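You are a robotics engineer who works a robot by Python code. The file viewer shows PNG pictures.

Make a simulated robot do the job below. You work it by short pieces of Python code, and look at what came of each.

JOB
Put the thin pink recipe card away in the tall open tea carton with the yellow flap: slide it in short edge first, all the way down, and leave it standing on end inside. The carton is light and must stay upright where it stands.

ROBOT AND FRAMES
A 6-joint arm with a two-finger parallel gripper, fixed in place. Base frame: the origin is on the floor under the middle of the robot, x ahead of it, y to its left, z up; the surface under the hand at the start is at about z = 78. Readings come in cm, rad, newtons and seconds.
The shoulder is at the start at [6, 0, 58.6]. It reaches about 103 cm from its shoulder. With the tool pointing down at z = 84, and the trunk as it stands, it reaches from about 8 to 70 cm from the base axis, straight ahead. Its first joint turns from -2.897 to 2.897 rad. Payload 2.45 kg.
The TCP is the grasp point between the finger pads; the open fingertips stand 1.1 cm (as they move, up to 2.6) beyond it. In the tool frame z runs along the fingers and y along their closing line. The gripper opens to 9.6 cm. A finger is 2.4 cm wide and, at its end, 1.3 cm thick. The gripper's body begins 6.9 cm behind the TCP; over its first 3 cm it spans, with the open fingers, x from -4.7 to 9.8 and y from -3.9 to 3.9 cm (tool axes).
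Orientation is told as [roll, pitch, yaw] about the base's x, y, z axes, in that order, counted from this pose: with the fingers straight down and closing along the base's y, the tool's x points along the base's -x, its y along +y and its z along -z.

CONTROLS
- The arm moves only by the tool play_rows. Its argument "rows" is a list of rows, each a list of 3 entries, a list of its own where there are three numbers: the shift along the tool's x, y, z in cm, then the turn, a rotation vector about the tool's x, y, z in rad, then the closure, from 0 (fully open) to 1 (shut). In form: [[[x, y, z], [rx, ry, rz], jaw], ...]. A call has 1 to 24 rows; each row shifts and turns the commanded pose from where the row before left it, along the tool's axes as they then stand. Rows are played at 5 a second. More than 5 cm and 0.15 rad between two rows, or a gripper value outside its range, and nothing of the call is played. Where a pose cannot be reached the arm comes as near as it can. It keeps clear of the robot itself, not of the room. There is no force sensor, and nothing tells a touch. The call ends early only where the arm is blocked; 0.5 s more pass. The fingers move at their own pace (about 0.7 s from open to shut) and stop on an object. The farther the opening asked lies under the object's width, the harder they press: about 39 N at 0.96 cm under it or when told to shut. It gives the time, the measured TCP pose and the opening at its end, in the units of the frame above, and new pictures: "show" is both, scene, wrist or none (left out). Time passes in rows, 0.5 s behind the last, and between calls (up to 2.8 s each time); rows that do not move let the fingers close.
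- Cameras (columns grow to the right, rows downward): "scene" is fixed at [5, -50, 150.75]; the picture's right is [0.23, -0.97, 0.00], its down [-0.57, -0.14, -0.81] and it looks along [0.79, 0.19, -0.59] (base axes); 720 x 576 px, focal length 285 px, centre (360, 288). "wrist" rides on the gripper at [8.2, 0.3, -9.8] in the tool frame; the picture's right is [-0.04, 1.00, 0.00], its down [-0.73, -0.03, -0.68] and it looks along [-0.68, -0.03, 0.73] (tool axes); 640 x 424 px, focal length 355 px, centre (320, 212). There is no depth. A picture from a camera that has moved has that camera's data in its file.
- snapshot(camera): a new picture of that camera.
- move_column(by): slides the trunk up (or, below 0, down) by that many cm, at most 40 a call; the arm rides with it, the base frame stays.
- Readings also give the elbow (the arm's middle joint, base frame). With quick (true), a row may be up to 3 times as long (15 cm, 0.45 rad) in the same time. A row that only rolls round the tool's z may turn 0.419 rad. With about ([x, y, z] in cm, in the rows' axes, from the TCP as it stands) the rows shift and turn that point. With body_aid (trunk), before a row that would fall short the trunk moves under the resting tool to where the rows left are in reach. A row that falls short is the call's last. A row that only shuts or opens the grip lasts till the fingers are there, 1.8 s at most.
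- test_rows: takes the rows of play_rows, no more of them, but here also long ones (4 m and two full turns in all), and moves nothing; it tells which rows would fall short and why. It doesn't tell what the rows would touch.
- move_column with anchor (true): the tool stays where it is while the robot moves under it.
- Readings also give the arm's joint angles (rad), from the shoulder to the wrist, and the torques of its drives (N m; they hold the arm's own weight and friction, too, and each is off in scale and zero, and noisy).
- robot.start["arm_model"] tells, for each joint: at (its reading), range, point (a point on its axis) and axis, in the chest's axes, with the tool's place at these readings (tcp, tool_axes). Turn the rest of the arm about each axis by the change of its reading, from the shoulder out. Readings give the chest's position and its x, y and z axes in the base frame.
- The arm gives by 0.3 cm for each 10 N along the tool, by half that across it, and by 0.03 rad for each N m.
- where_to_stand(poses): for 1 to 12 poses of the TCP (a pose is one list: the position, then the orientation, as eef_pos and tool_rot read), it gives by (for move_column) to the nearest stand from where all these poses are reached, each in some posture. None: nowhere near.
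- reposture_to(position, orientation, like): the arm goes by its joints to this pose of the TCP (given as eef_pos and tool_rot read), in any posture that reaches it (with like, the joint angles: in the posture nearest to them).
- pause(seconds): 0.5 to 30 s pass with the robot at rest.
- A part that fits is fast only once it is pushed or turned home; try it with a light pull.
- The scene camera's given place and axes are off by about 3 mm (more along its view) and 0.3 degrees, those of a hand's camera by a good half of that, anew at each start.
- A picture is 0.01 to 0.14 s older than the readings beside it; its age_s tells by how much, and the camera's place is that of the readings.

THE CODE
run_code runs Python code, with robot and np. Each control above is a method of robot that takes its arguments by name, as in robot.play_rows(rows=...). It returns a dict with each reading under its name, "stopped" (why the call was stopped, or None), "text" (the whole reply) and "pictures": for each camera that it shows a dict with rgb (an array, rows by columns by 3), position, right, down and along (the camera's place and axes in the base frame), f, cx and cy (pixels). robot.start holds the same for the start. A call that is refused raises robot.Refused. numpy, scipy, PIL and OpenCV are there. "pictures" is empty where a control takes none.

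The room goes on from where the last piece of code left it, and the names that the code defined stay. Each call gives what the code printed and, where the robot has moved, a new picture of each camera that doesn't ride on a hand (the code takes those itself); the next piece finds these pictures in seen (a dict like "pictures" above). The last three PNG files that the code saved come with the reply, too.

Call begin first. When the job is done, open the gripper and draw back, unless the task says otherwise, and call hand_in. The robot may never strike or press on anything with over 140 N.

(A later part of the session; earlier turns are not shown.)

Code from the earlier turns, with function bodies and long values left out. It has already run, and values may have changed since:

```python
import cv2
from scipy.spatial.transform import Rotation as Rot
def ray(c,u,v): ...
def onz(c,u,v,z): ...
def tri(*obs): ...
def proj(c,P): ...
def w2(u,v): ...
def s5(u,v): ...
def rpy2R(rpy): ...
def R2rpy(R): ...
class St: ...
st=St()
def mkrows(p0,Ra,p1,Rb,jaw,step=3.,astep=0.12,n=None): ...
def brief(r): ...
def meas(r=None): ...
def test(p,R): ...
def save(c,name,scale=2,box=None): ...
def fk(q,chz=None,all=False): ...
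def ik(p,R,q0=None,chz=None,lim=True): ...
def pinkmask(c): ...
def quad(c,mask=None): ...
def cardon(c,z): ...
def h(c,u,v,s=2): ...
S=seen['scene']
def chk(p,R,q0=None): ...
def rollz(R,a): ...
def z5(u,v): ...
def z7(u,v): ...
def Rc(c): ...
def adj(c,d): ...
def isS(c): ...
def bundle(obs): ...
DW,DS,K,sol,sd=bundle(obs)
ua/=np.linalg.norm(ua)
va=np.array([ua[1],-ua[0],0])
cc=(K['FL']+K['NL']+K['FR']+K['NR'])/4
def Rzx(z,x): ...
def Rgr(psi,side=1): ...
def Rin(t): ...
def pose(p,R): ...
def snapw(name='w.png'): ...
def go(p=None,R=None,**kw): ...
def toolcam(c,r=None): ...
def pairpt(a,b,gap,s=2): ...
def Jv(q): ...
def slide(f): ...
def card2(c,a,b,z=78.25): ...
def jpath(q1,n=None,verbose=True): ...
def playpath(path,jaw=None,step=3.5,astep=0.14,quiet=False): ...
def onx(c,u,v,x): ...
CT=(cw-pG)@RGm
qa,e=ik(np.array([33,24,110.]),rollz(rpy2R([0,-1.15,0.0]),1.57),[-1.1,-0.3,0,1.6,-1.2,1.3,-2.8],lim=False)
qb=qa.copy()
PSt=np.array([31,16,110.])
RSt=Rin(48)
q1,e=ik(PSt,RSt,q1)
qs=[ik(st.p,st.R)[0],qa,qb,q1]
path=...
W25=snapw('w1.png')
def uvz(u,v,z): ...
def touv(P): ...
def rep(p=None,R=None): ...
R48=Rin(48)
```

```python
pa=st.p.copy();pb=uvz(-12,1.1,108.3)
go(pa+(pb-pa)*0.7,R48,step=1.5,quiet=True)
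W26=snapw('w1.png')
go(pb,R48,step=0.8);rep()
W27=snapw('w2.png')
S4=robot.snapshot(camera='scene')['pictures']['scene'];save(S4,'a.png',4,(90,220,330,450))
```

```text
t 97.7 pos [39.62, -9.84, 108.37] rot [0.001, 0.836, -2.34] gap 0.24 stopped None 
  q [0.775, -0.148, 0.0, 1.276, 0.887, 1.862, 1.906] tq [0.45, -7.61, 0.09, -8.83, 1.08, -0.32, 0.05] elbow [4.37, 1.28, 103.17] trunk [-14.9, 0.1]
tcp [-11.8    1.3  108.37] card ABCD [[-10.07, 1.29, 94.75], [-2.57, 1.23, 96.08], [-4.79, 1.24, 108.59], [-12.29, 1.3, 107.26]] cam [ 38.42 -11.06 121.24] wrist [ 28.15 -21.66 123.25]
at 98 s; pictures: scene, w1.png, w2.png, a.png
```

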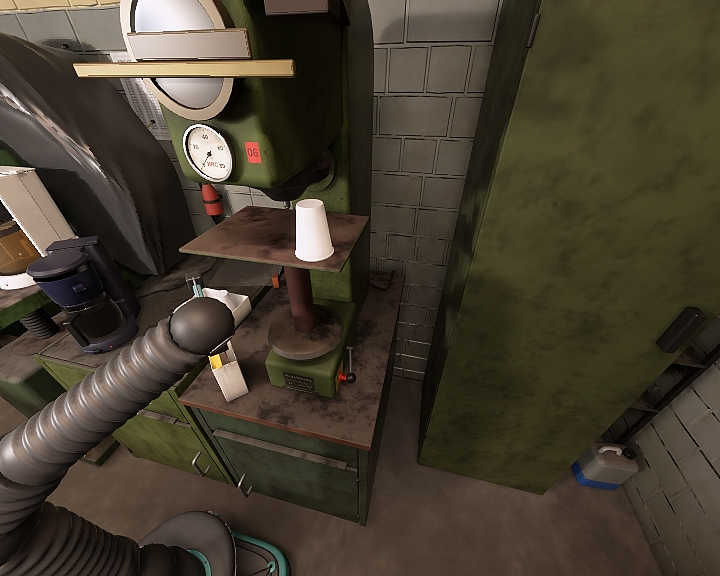

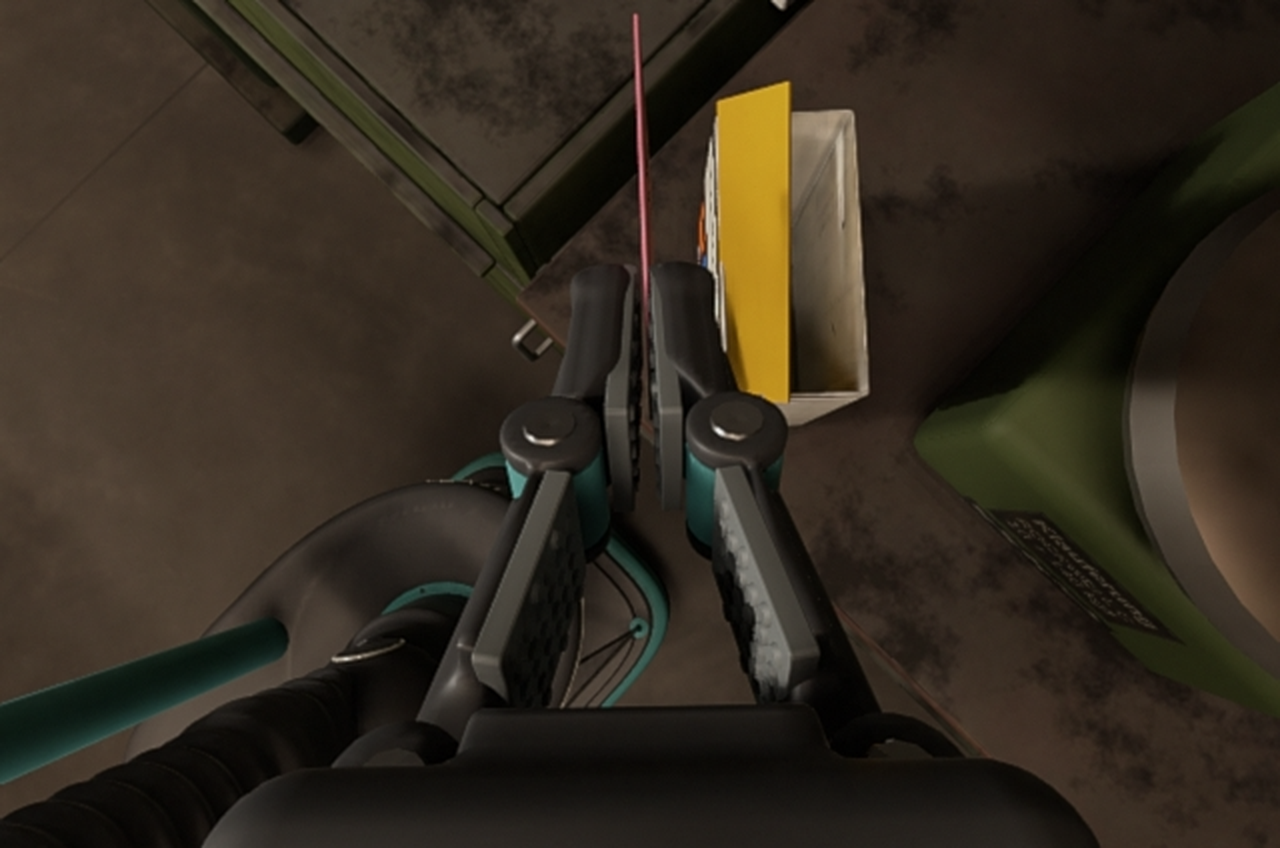

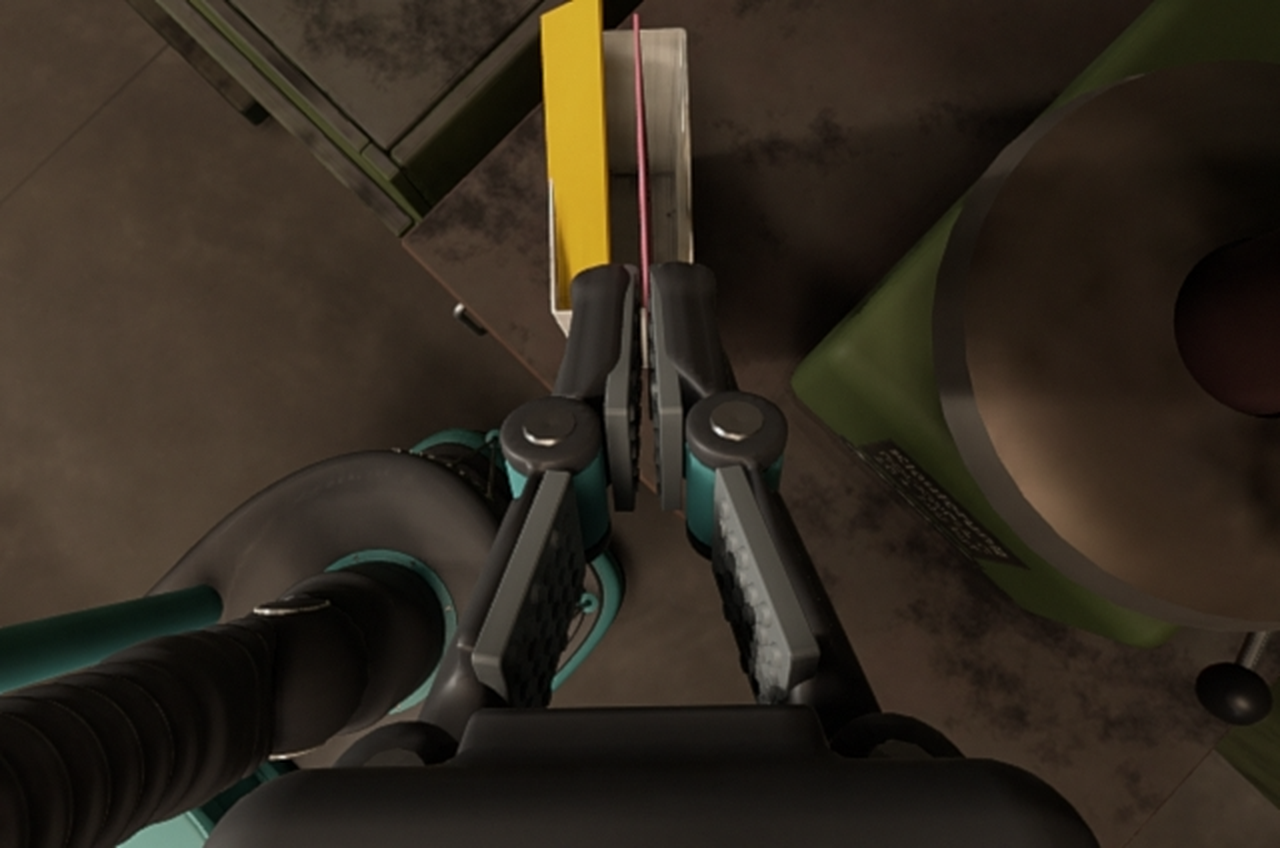

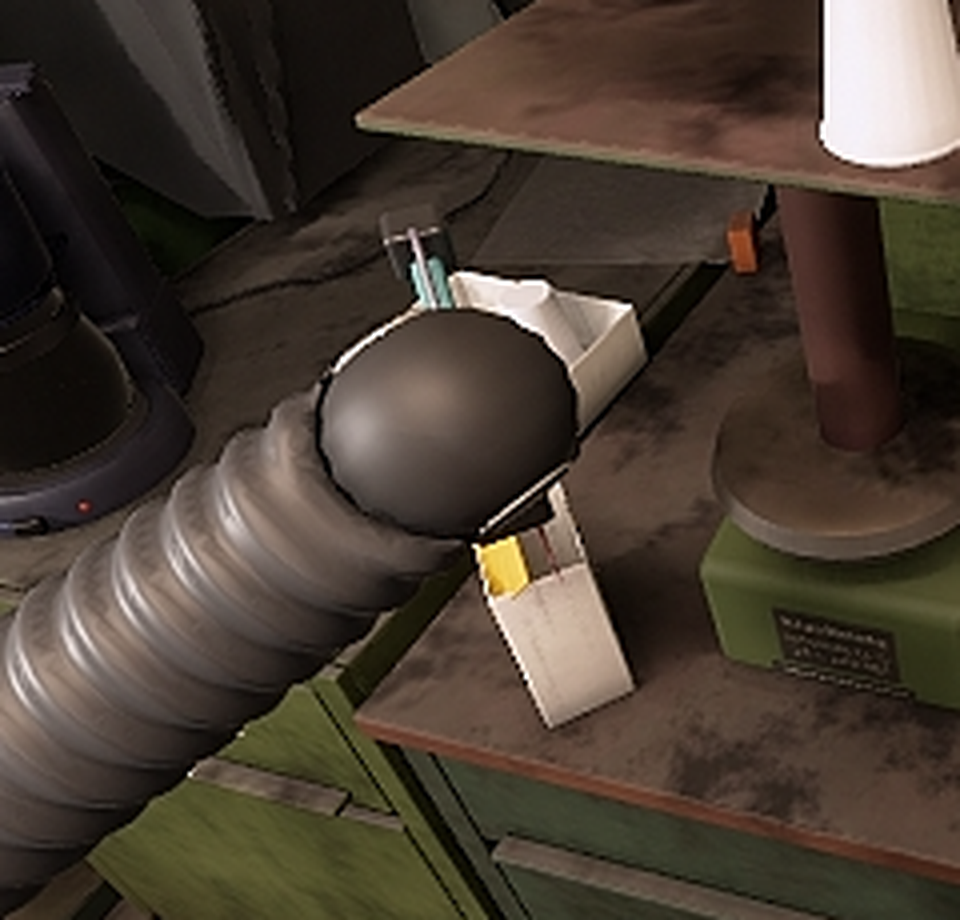

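```python
V=1.0
go(uvz(-8.2,V,107),R48,step=0.8,quiet=True)
go(uvz(-5.8,V,106),R48,step=0.6,quiet=True);rep()
W28=snapw('w1.png')
go(uvz(-5.7,V,103.5),R48,step=0.5);rep()
W29=snapw('w2.png')
S4=robot.snapshot(camera='scene')['pictures']['scene'];save(S4,'a.png',4,(90,220,330,450))
for k in ('NL','NR','FL','FR','flapN','flapF','flapFL','inFR'): print(k,proj(W29,K[k])*2+.5)
```

```text
tcp [ -5.63   1.09 105.95] card ABCD [[-3.9, 1.11, 92.33], [3.6, 1.06, 93.66], [1.38, 1.05, 106.17], [-6.12, 1.09, 104.84]] cam [ 42.59  -6.51 118.82] wrist [ 32.28 -17.08 120.83]
t 102.6 pos [43.95, -5.33, 103.46] rot [0.003, 0.836, -2.341] gap 0.24 stopped None 
  q [0.572, -0.192, 0.0, 1.457, 0.815, 1.63, 1.929] tq [0.0, -7.28, 0.16, -9.45, 0.96, -0.48, 0.11] elbow [2.73, 2.1, 103.15] trunk [-14.9, 0.1]
tcp [ -5.54   1.22 103.46] card ABCD [[-3.82, 1.23, 89.84], [3.68, 1.19, 91.17], [1.46, 1.17, 103.68], [-6.04, 1.22, 102.35]] cam [ 42.74  -6.54 116.33] wrist [ 32.43 -17.11 118.34]
NL [531.98 457.41]
NR [702.83 452.68]
FL [525.29 113.78]
FR [695.22 107.44]
flapN [600.31 465.32]
flapF [587.33  70.14]
flapFL [516.87  95.9 ]
inFR [675.24 244.27]
at 103 s; pictures: scene, w1.png, w2.png, a.png
```

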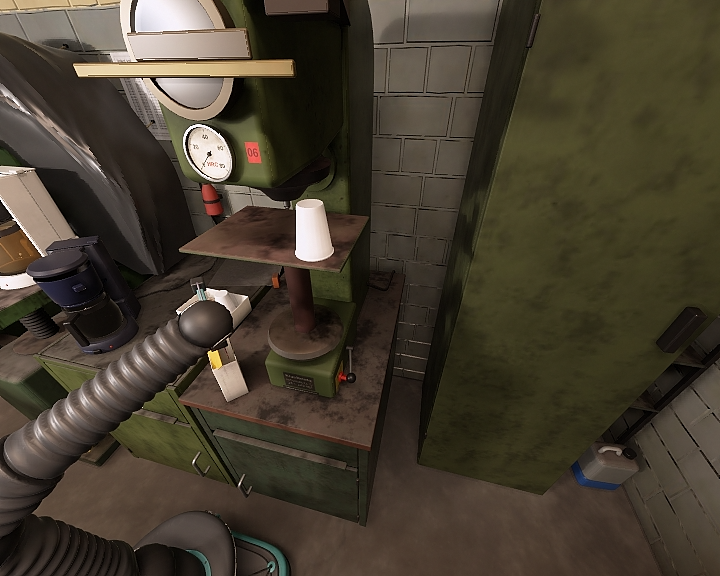

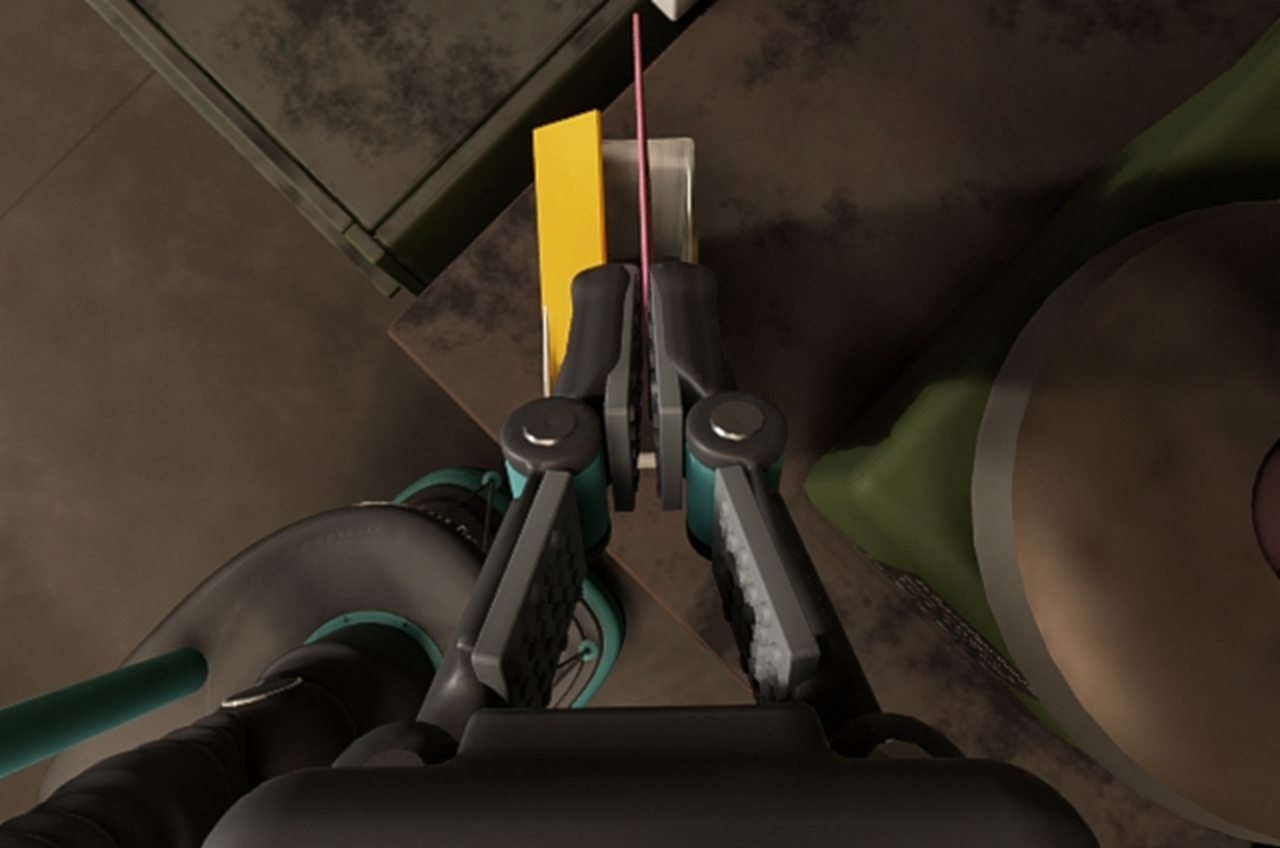

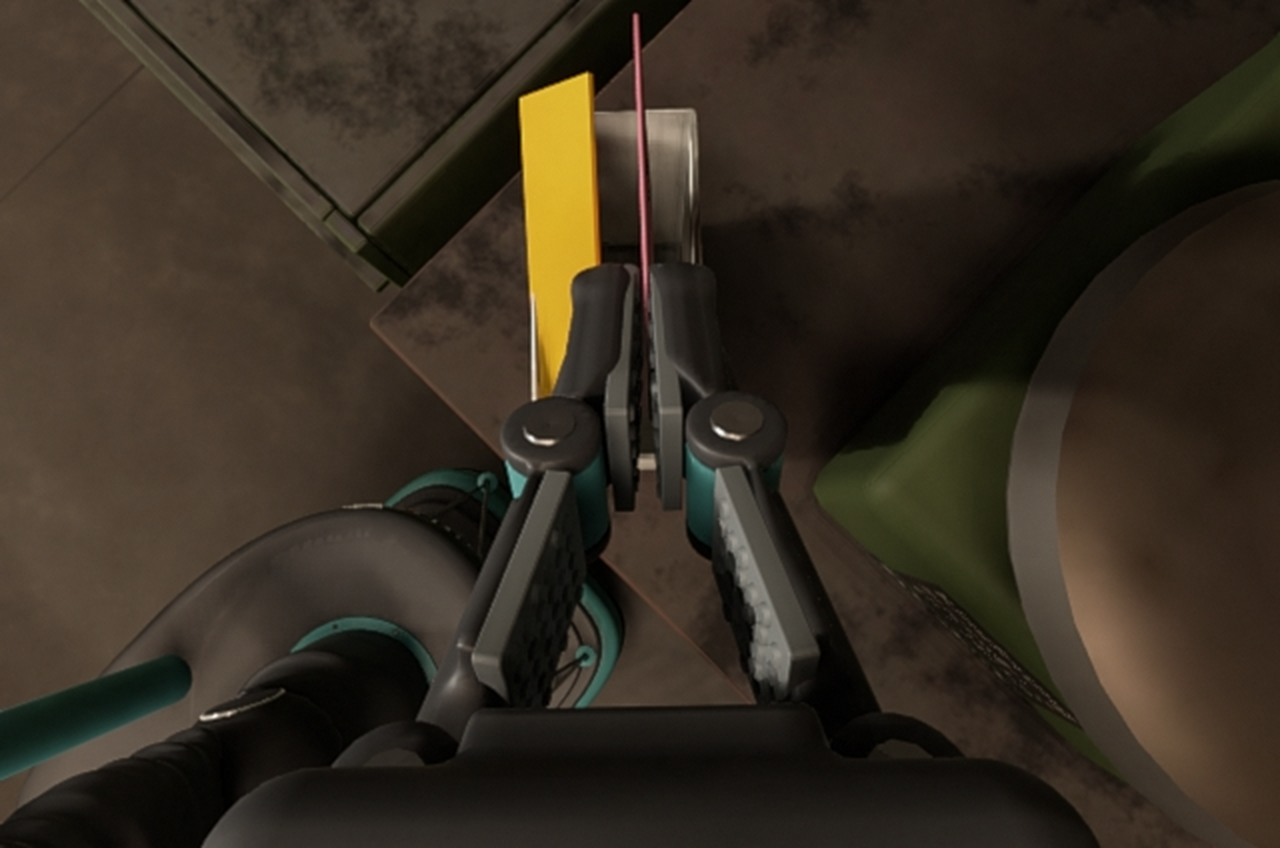

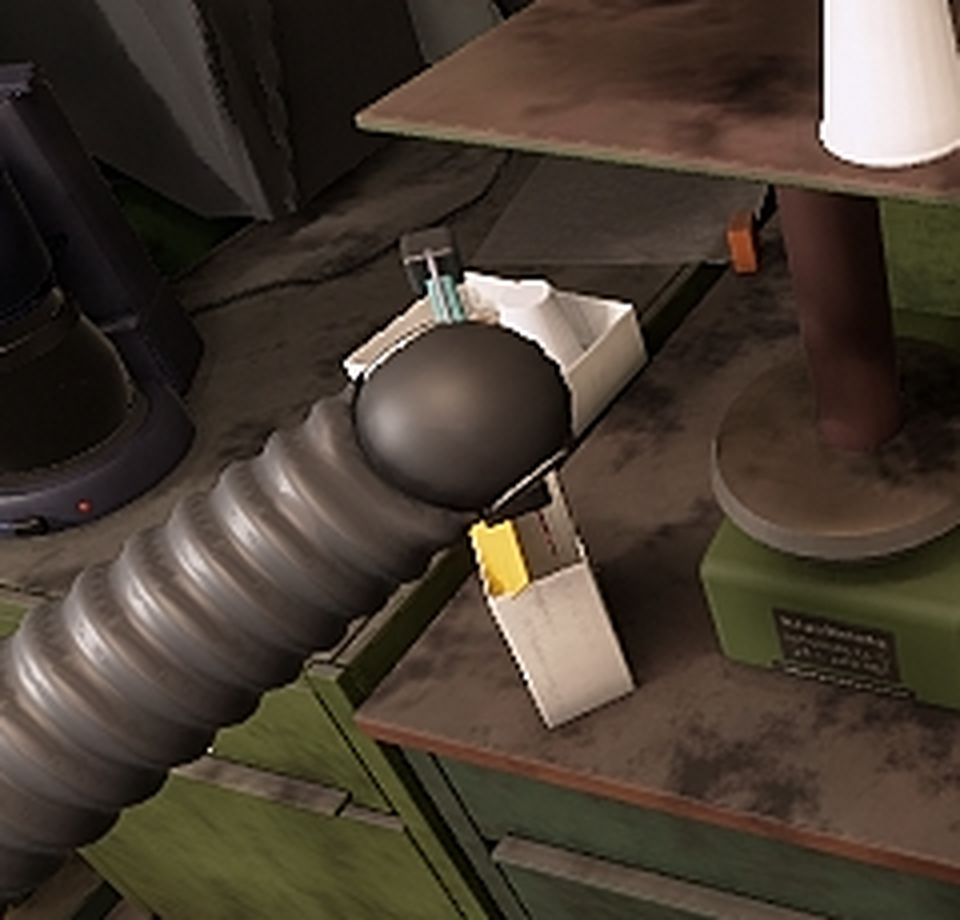

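```python
def Rl(t,lean): 
    R=Rot.from_rotvec(ua*np.radians(lean)).as_matrix()@Rin(t); return R
print((Rl(38,3)@[0,0,-1])@va)
playpath([(uvz(-4.9,V+0.05,101.5),Rl(44,1)),(uvz(-4.3,V+0.15,99.3),Rl(40,2)),(uvz(-4.1,V+0.2,97.5),Rl(38,3))],step=0.5,astep=0.02);rep()
W30=snapw('w1.png')
S4=robot.snapshot(camera='scene')['pictures']['scene'];save(S4,'a.png',6,(150,280,290,420))
for k in ('NL','NR','FL','FR','flapN','flapF','flapFL','inFR'): print(k,proj(W30,K[k])*2+.5)
```

```text
0.04124129631973066
t 105.7 pos [44.93, -4.2, 97.35] rot [-0.064, 0.663, -2.385] gap 0.24 stopped None 
  q [0.45, -0.175, 0.0, 1.538, 0.641, 1.578, 1.984] tq [0.11, -8.11, 0.3, -9.91, 0.81, -0.35, 0.1] elbow [3.08, 1.39, 102.98] trunk [-14.9, 0.1]
tcp [-4.05  1.12 97.35] card ABCD [[-4.69, 0.43, 83.66], [2.93, 0.41, 83.68], [2.89, 1.05, 96.37], [-4.73, 1.07, 96.34]] cam [ 45.76  -4.29 110.31] wrist [ 35.99 -14.59 114.81]
NL [503.46 474.31]
NR [726.76 469.27]
FL [474.92 -14.39]
FR [721.01 -33.35]
flapN [590.15 491.21]
flapF [549.76 -85.28]
flapFL [455.9  -40.68]
inFR [699.79 146.67]
at 106 s; pictures: scene, w1.png, a.png
```

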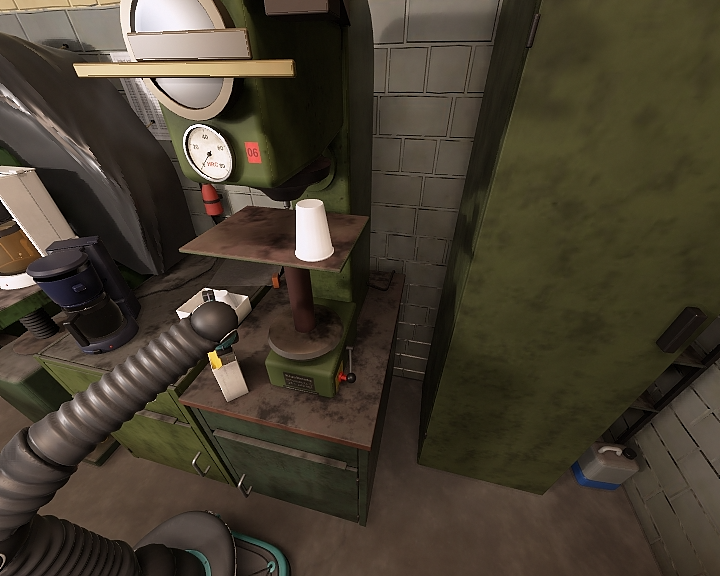

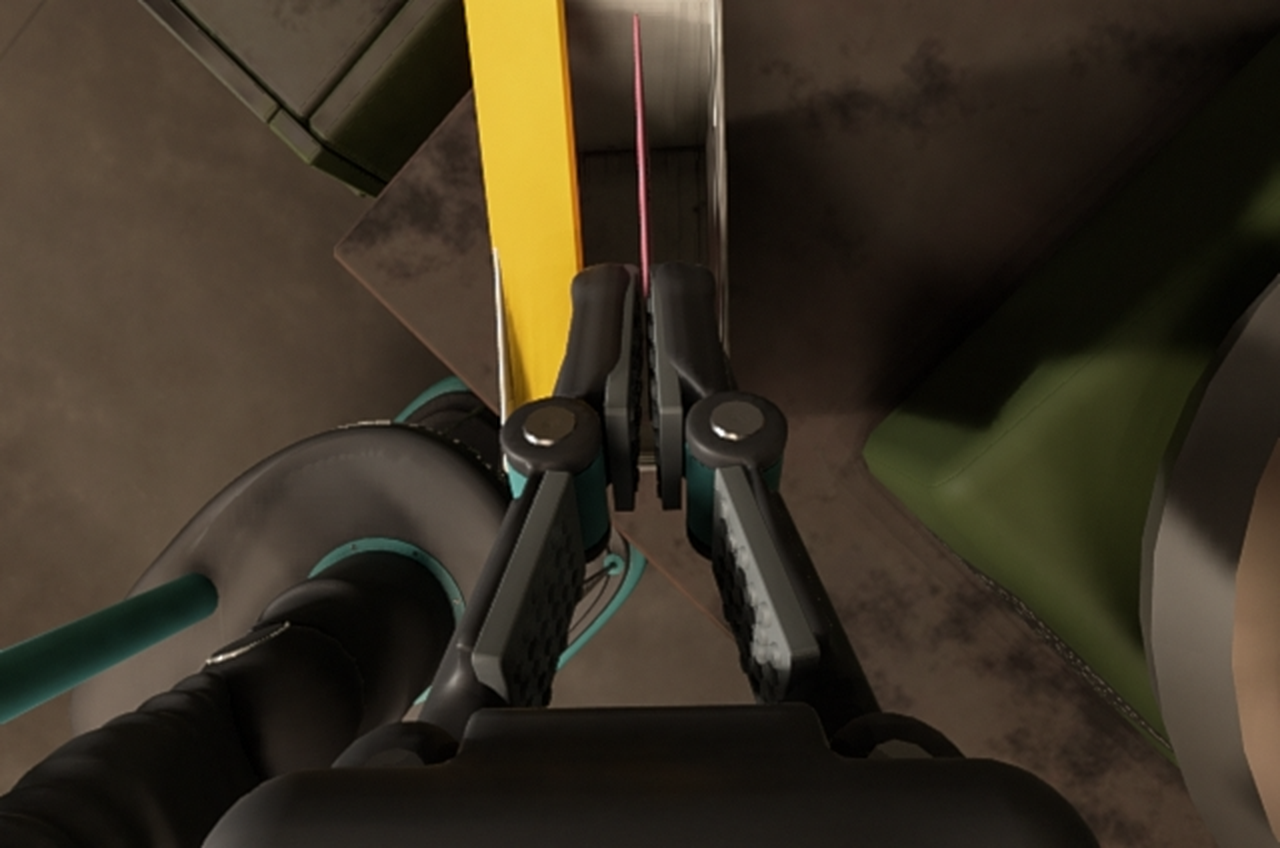

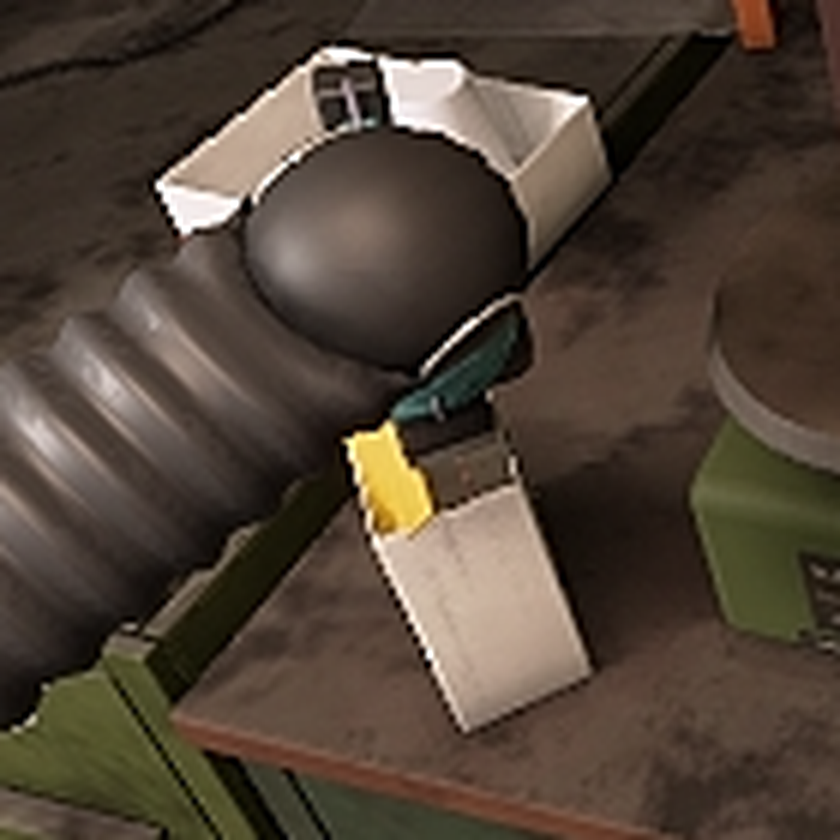

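```python
def clear(c,pts):
    for n,u,z in pts: print(n,touv(onz(*h(c,*u),z)))
clear(W30,[('flap edge',(582,262),93.8),('flap edge',(576,140),94.5),('wall in',(720,250),92),('wall out',(728,250),92),('tipL',(573,287),96.6),('tipR',(716,285),96.6),('near rim',(648,467),92)])
save(W30,'a.png',8,(250,60,400,200))
```

```text
flap edge [-1.03 -0.37 93.8 ]
flap edge [ 1.49 -0.3  94.5 ]
wall in [-0.6   2.88 92.  ]
wall out [-0.61  3.08 92.  ]
tipL [-1.9  -0.13 96.6 ]
tipR [-1.97  2.6  96.6 ]
near rim [-6.08  0.9  92.  ]
at 106 s; pictures: a.png
```

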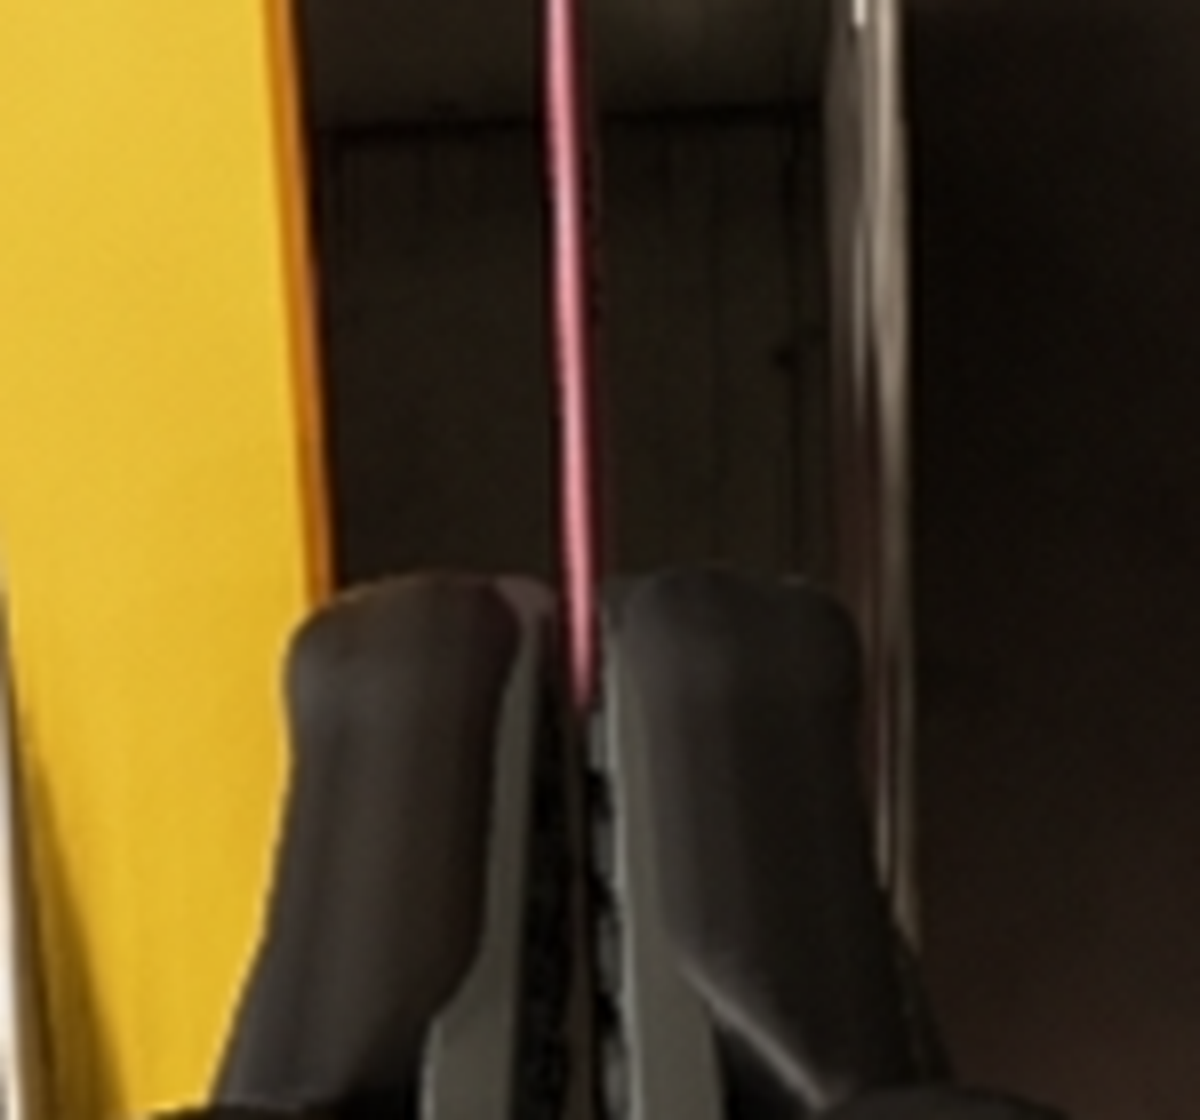

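```python
def sc(n=3): return np.mean([robot.snapshot(camera='scene')['pictures']['scene']['rgb'].astype(np.float32) for _ in range(n)],0)
Sref=sc()
msk=np.zeros(Sref.shape[:2],np.uint8);cv2.fillPoly(msk,[np.array([[210,372],[240,364],[253,394],[226,406]])],1)
def shift(a):
    g0=cv2.GaussianBlur(Sref.mean(2),(0,0),1);g1=cv2.GaussianBlur(a.mean(2),(0,0),1)
    gy,gx=np.gradient(g0);m=msk>0
    A=np.c_[gx[m],gy[m],g0[m],np.ones(m.sum())];s=np.linalg.lstsq(A,(g1-g0)[m],rcond=None)[0]
    return -s[:2]
print('vs start',shift(S['rgb'].astype(np.float32)))
RF=Rl(38,3)
for z in (96.3,95.5,94.9):
    r=go(uvz(-4.1,V+0.22,z),RF,step=0.3,quiet=True);print(z,touv(meas()[0]),r['joint torques'],shift(sc()))
W31=snapw('w1.png');save(W31,'a.png',8,(250,60,400,200))
```

```text
vs start [-0.03 -0.3 ]
96.3 [-4.07  1.24 96.25] [-0.03, -8.23, 0.18, -10.0, 0.84, -0.39, 0.01] [-0.    0.06]
95.5 [-3.88  1.24 95.43] [0.32, -8.16, 0.16, -9.99, 0.89, -0.29, 0.04] [-0.01  0.11]
94.9 [-3.92  1.36 94.95] [0.26, -8.05, 0.12, -10.36, 0.89, -0.32, 0.07] [-0.01  0.16]
at 109 s; pictures: scene, w1.png, a.png
```

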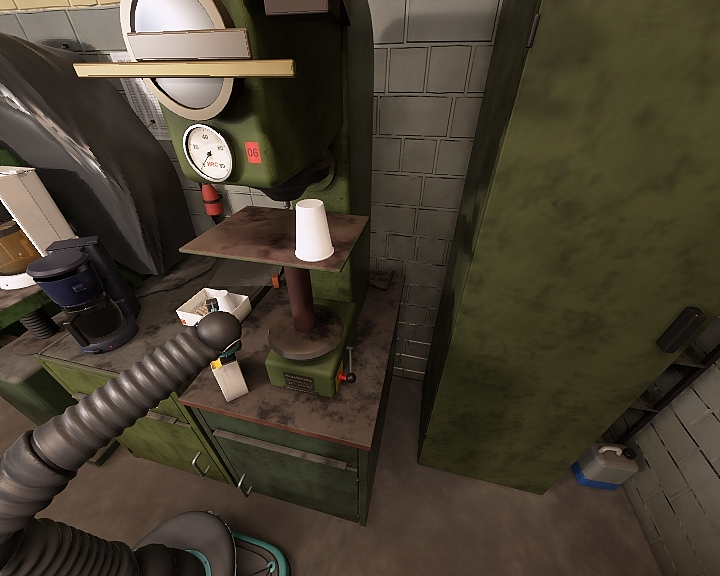

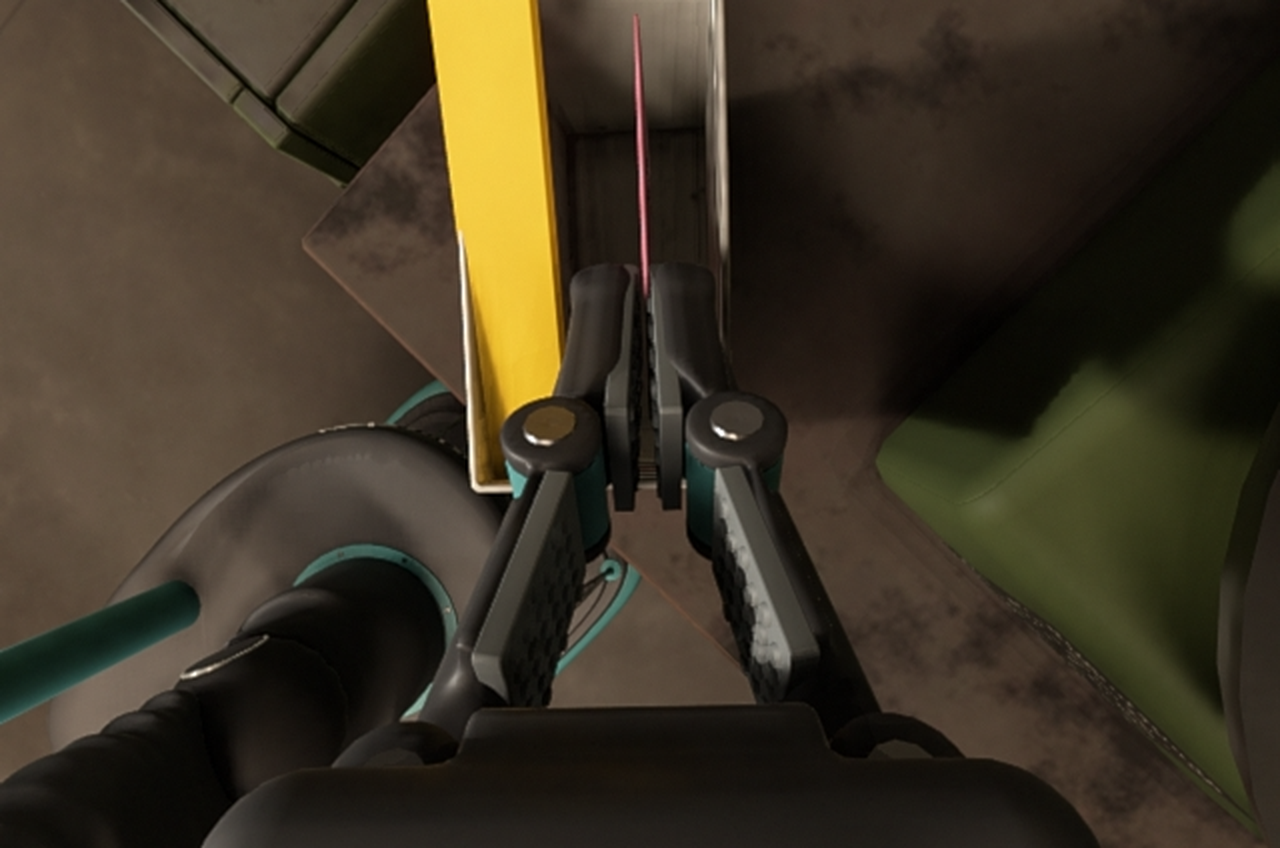

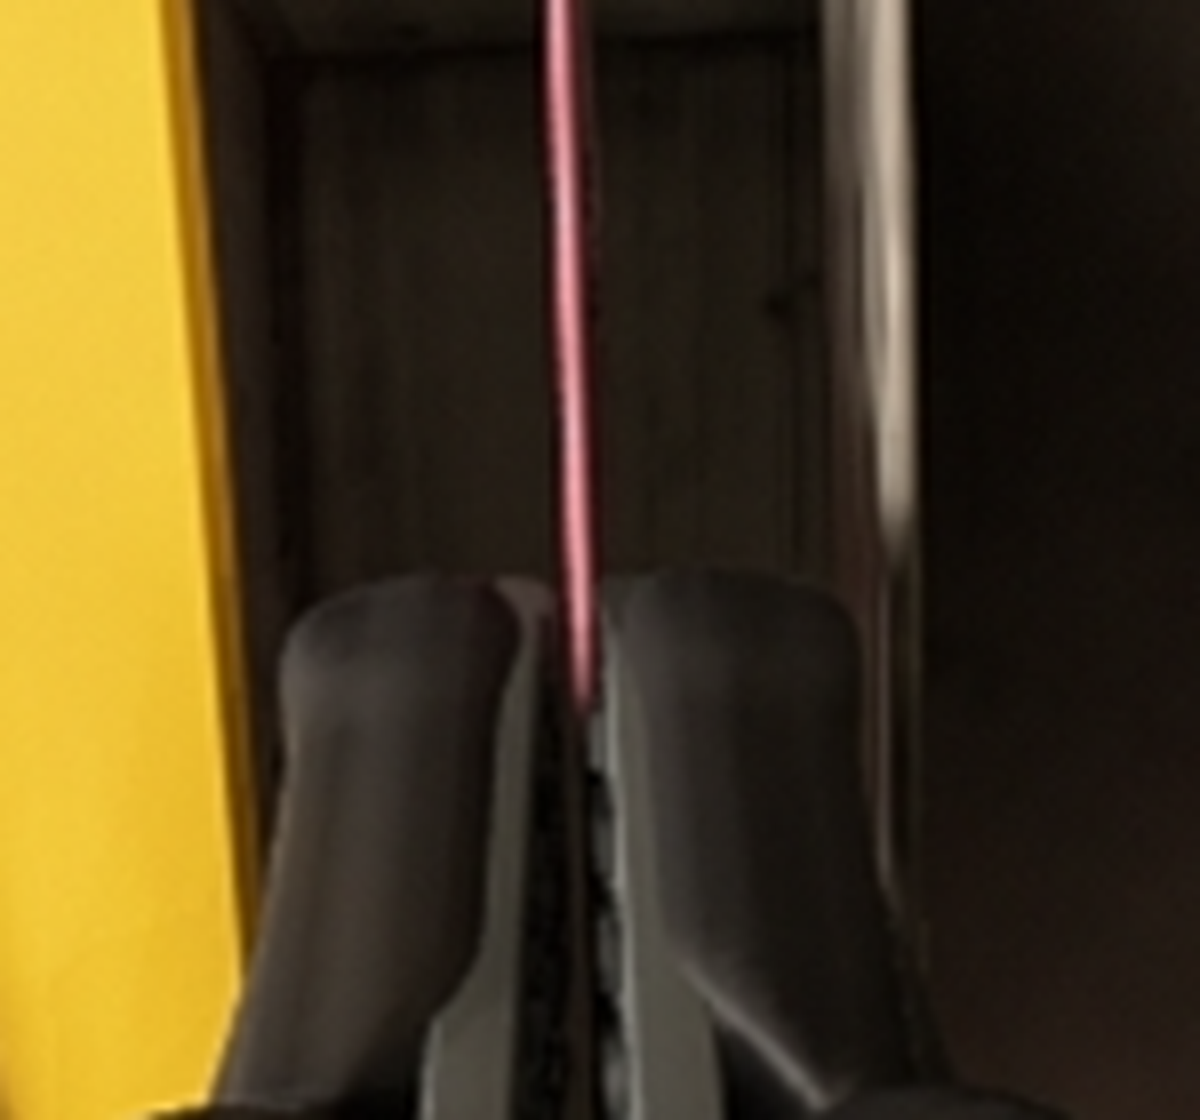

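```python
for z in (94.4,93.9,93.5):
    r=go(uvz(-4.1,V+0.22,z),RF,step=0.25,quiet=True);s_=shift(sc());print(z,touv(meas()[0]),r['joint torques'],s_)
    if abs(s_[0])>0.2: break
rep()
W32=snapw('w1.png');save(W32,'a.png',8,(250,60,400,200))
clear(W32,[('flap edge',(546,262),93.8),('wall in',(726,250),92)])
```

```text
94.4 [-3.98  1.29 94.4 ] [0.41, -8.15, 0.15, -10.27, 0.96, -0.31, 0.04] [-0.03  0.14]
93.9 [-3.83  1.22 93.94] [0.22, -8.13, 0.0, -10.32, 0.96, -0.32, 0.01] [-0.05  0.12]
93.5 [-3.85  1.2  93.56] [0.19, -8.17, 0.37, -10.27, 0.87, -0.38, 0.04] [-0.01  0.26]
tcp [-3.85  1.2  93.56] card ABCD [[-4.48, 0.51, 79.87], [3.14, 0.49, 79.89], [3.1, 1.13, 92.58], [-4.52, 1.15, 92.55]] cam [ 45.96  -4.2  106.52] wrist [ 36.18 -14.49 111.02]
flap edge [-1.53 -0.38 93.8 ]
wall in [-1.16  2.87 92.  ]
at 111 s; pictures: scene, w1.png, a.png
```

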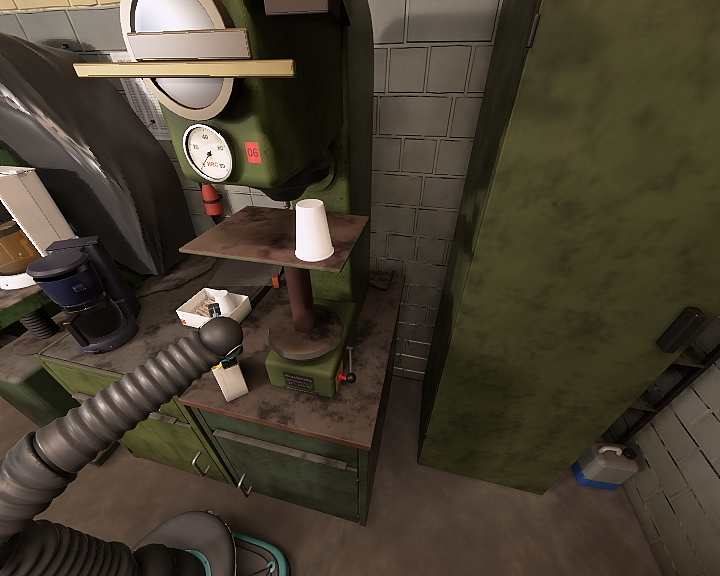

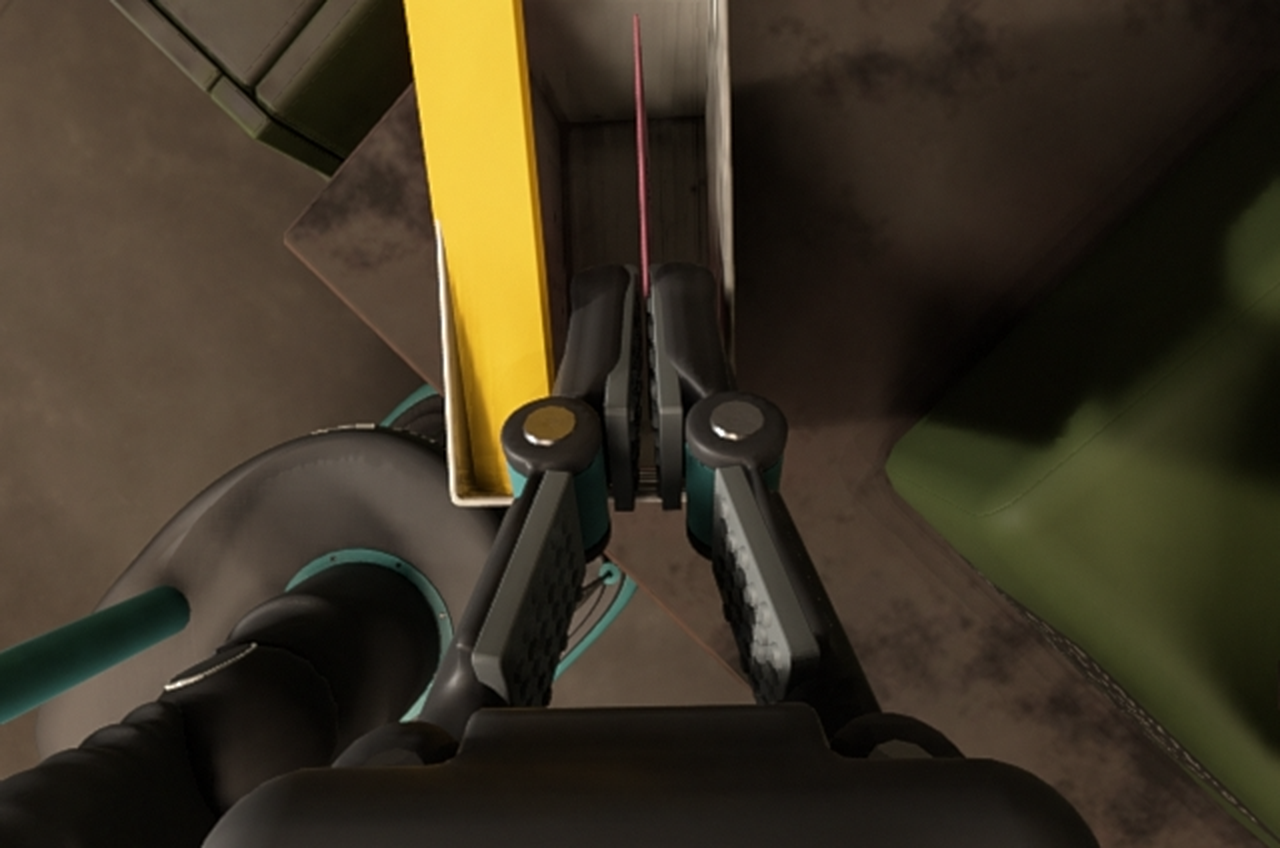

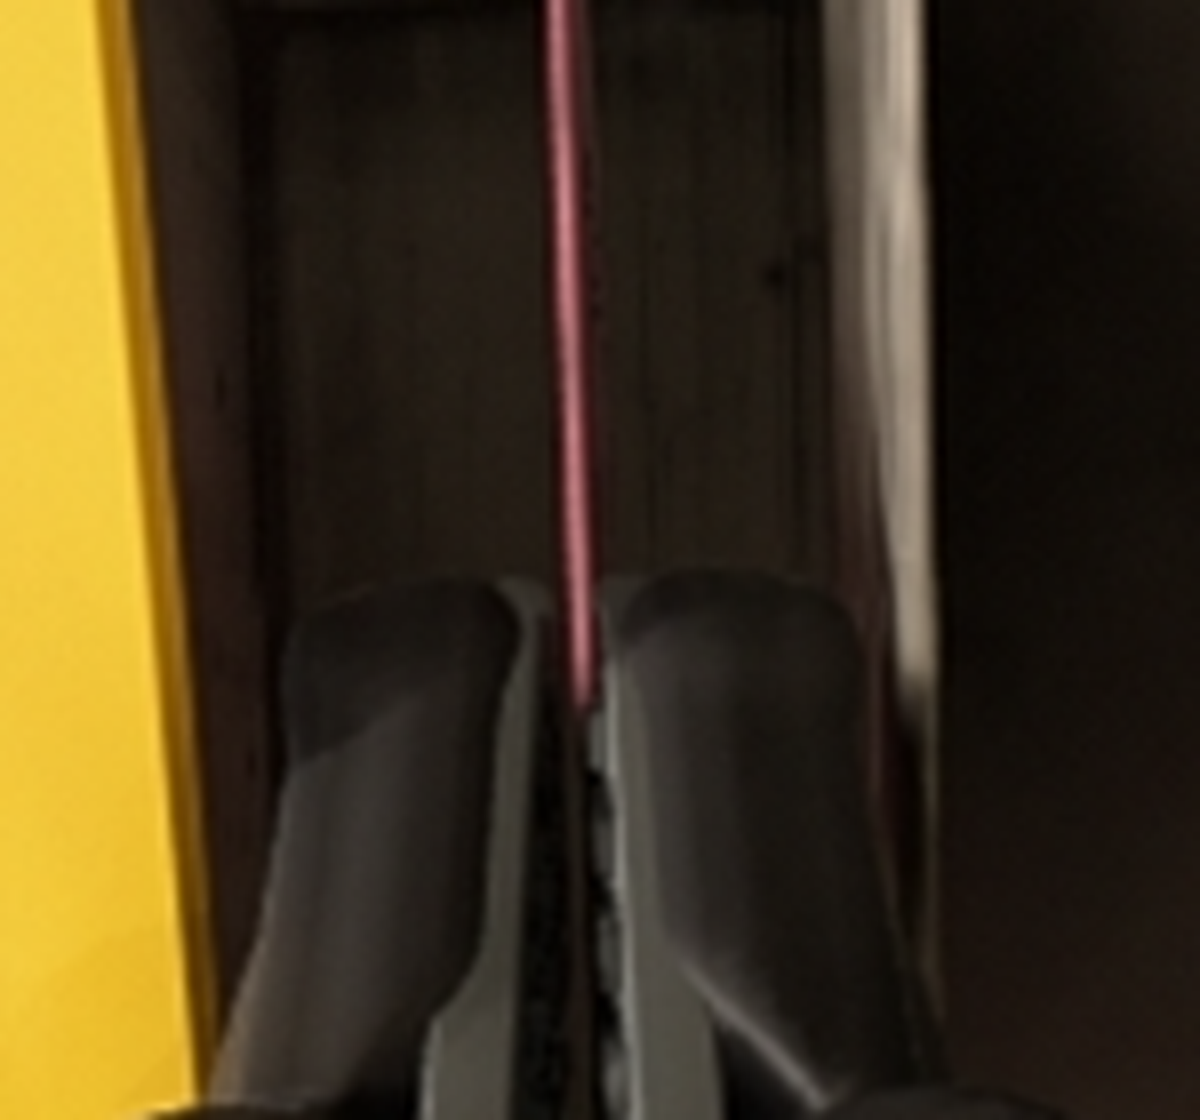

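```python
r=robot.play_rows(rows=[[[0,0,0],[0,0,0],0.935]]*4);st.last=r;st.jaw=0.935;brief(r)
robot.pause(seconds=1)
print(shift(sc()))
W33=snapw('w1.png');save(W33,'a.png',5,(230,0,420,220))
```

```text
t 112.2 pos [45.12, -4.16, 93.61] rot [-0.065, 0.665, -2.387] gap 0.48 stopped None 
  q [0.452, -0.195, 0.0, 1.662, 0.644, 1.496, 1.923] tq [0.48, -7.38, -0.01, -10.1, 0.88, -0.25, 0.04] elbow [2.36, 1.75, 103.13] trunk [-14.9, 0.1]
[-0.12  0.2 ]
at 113 s; pictures: scene, w1.png, a.png
```

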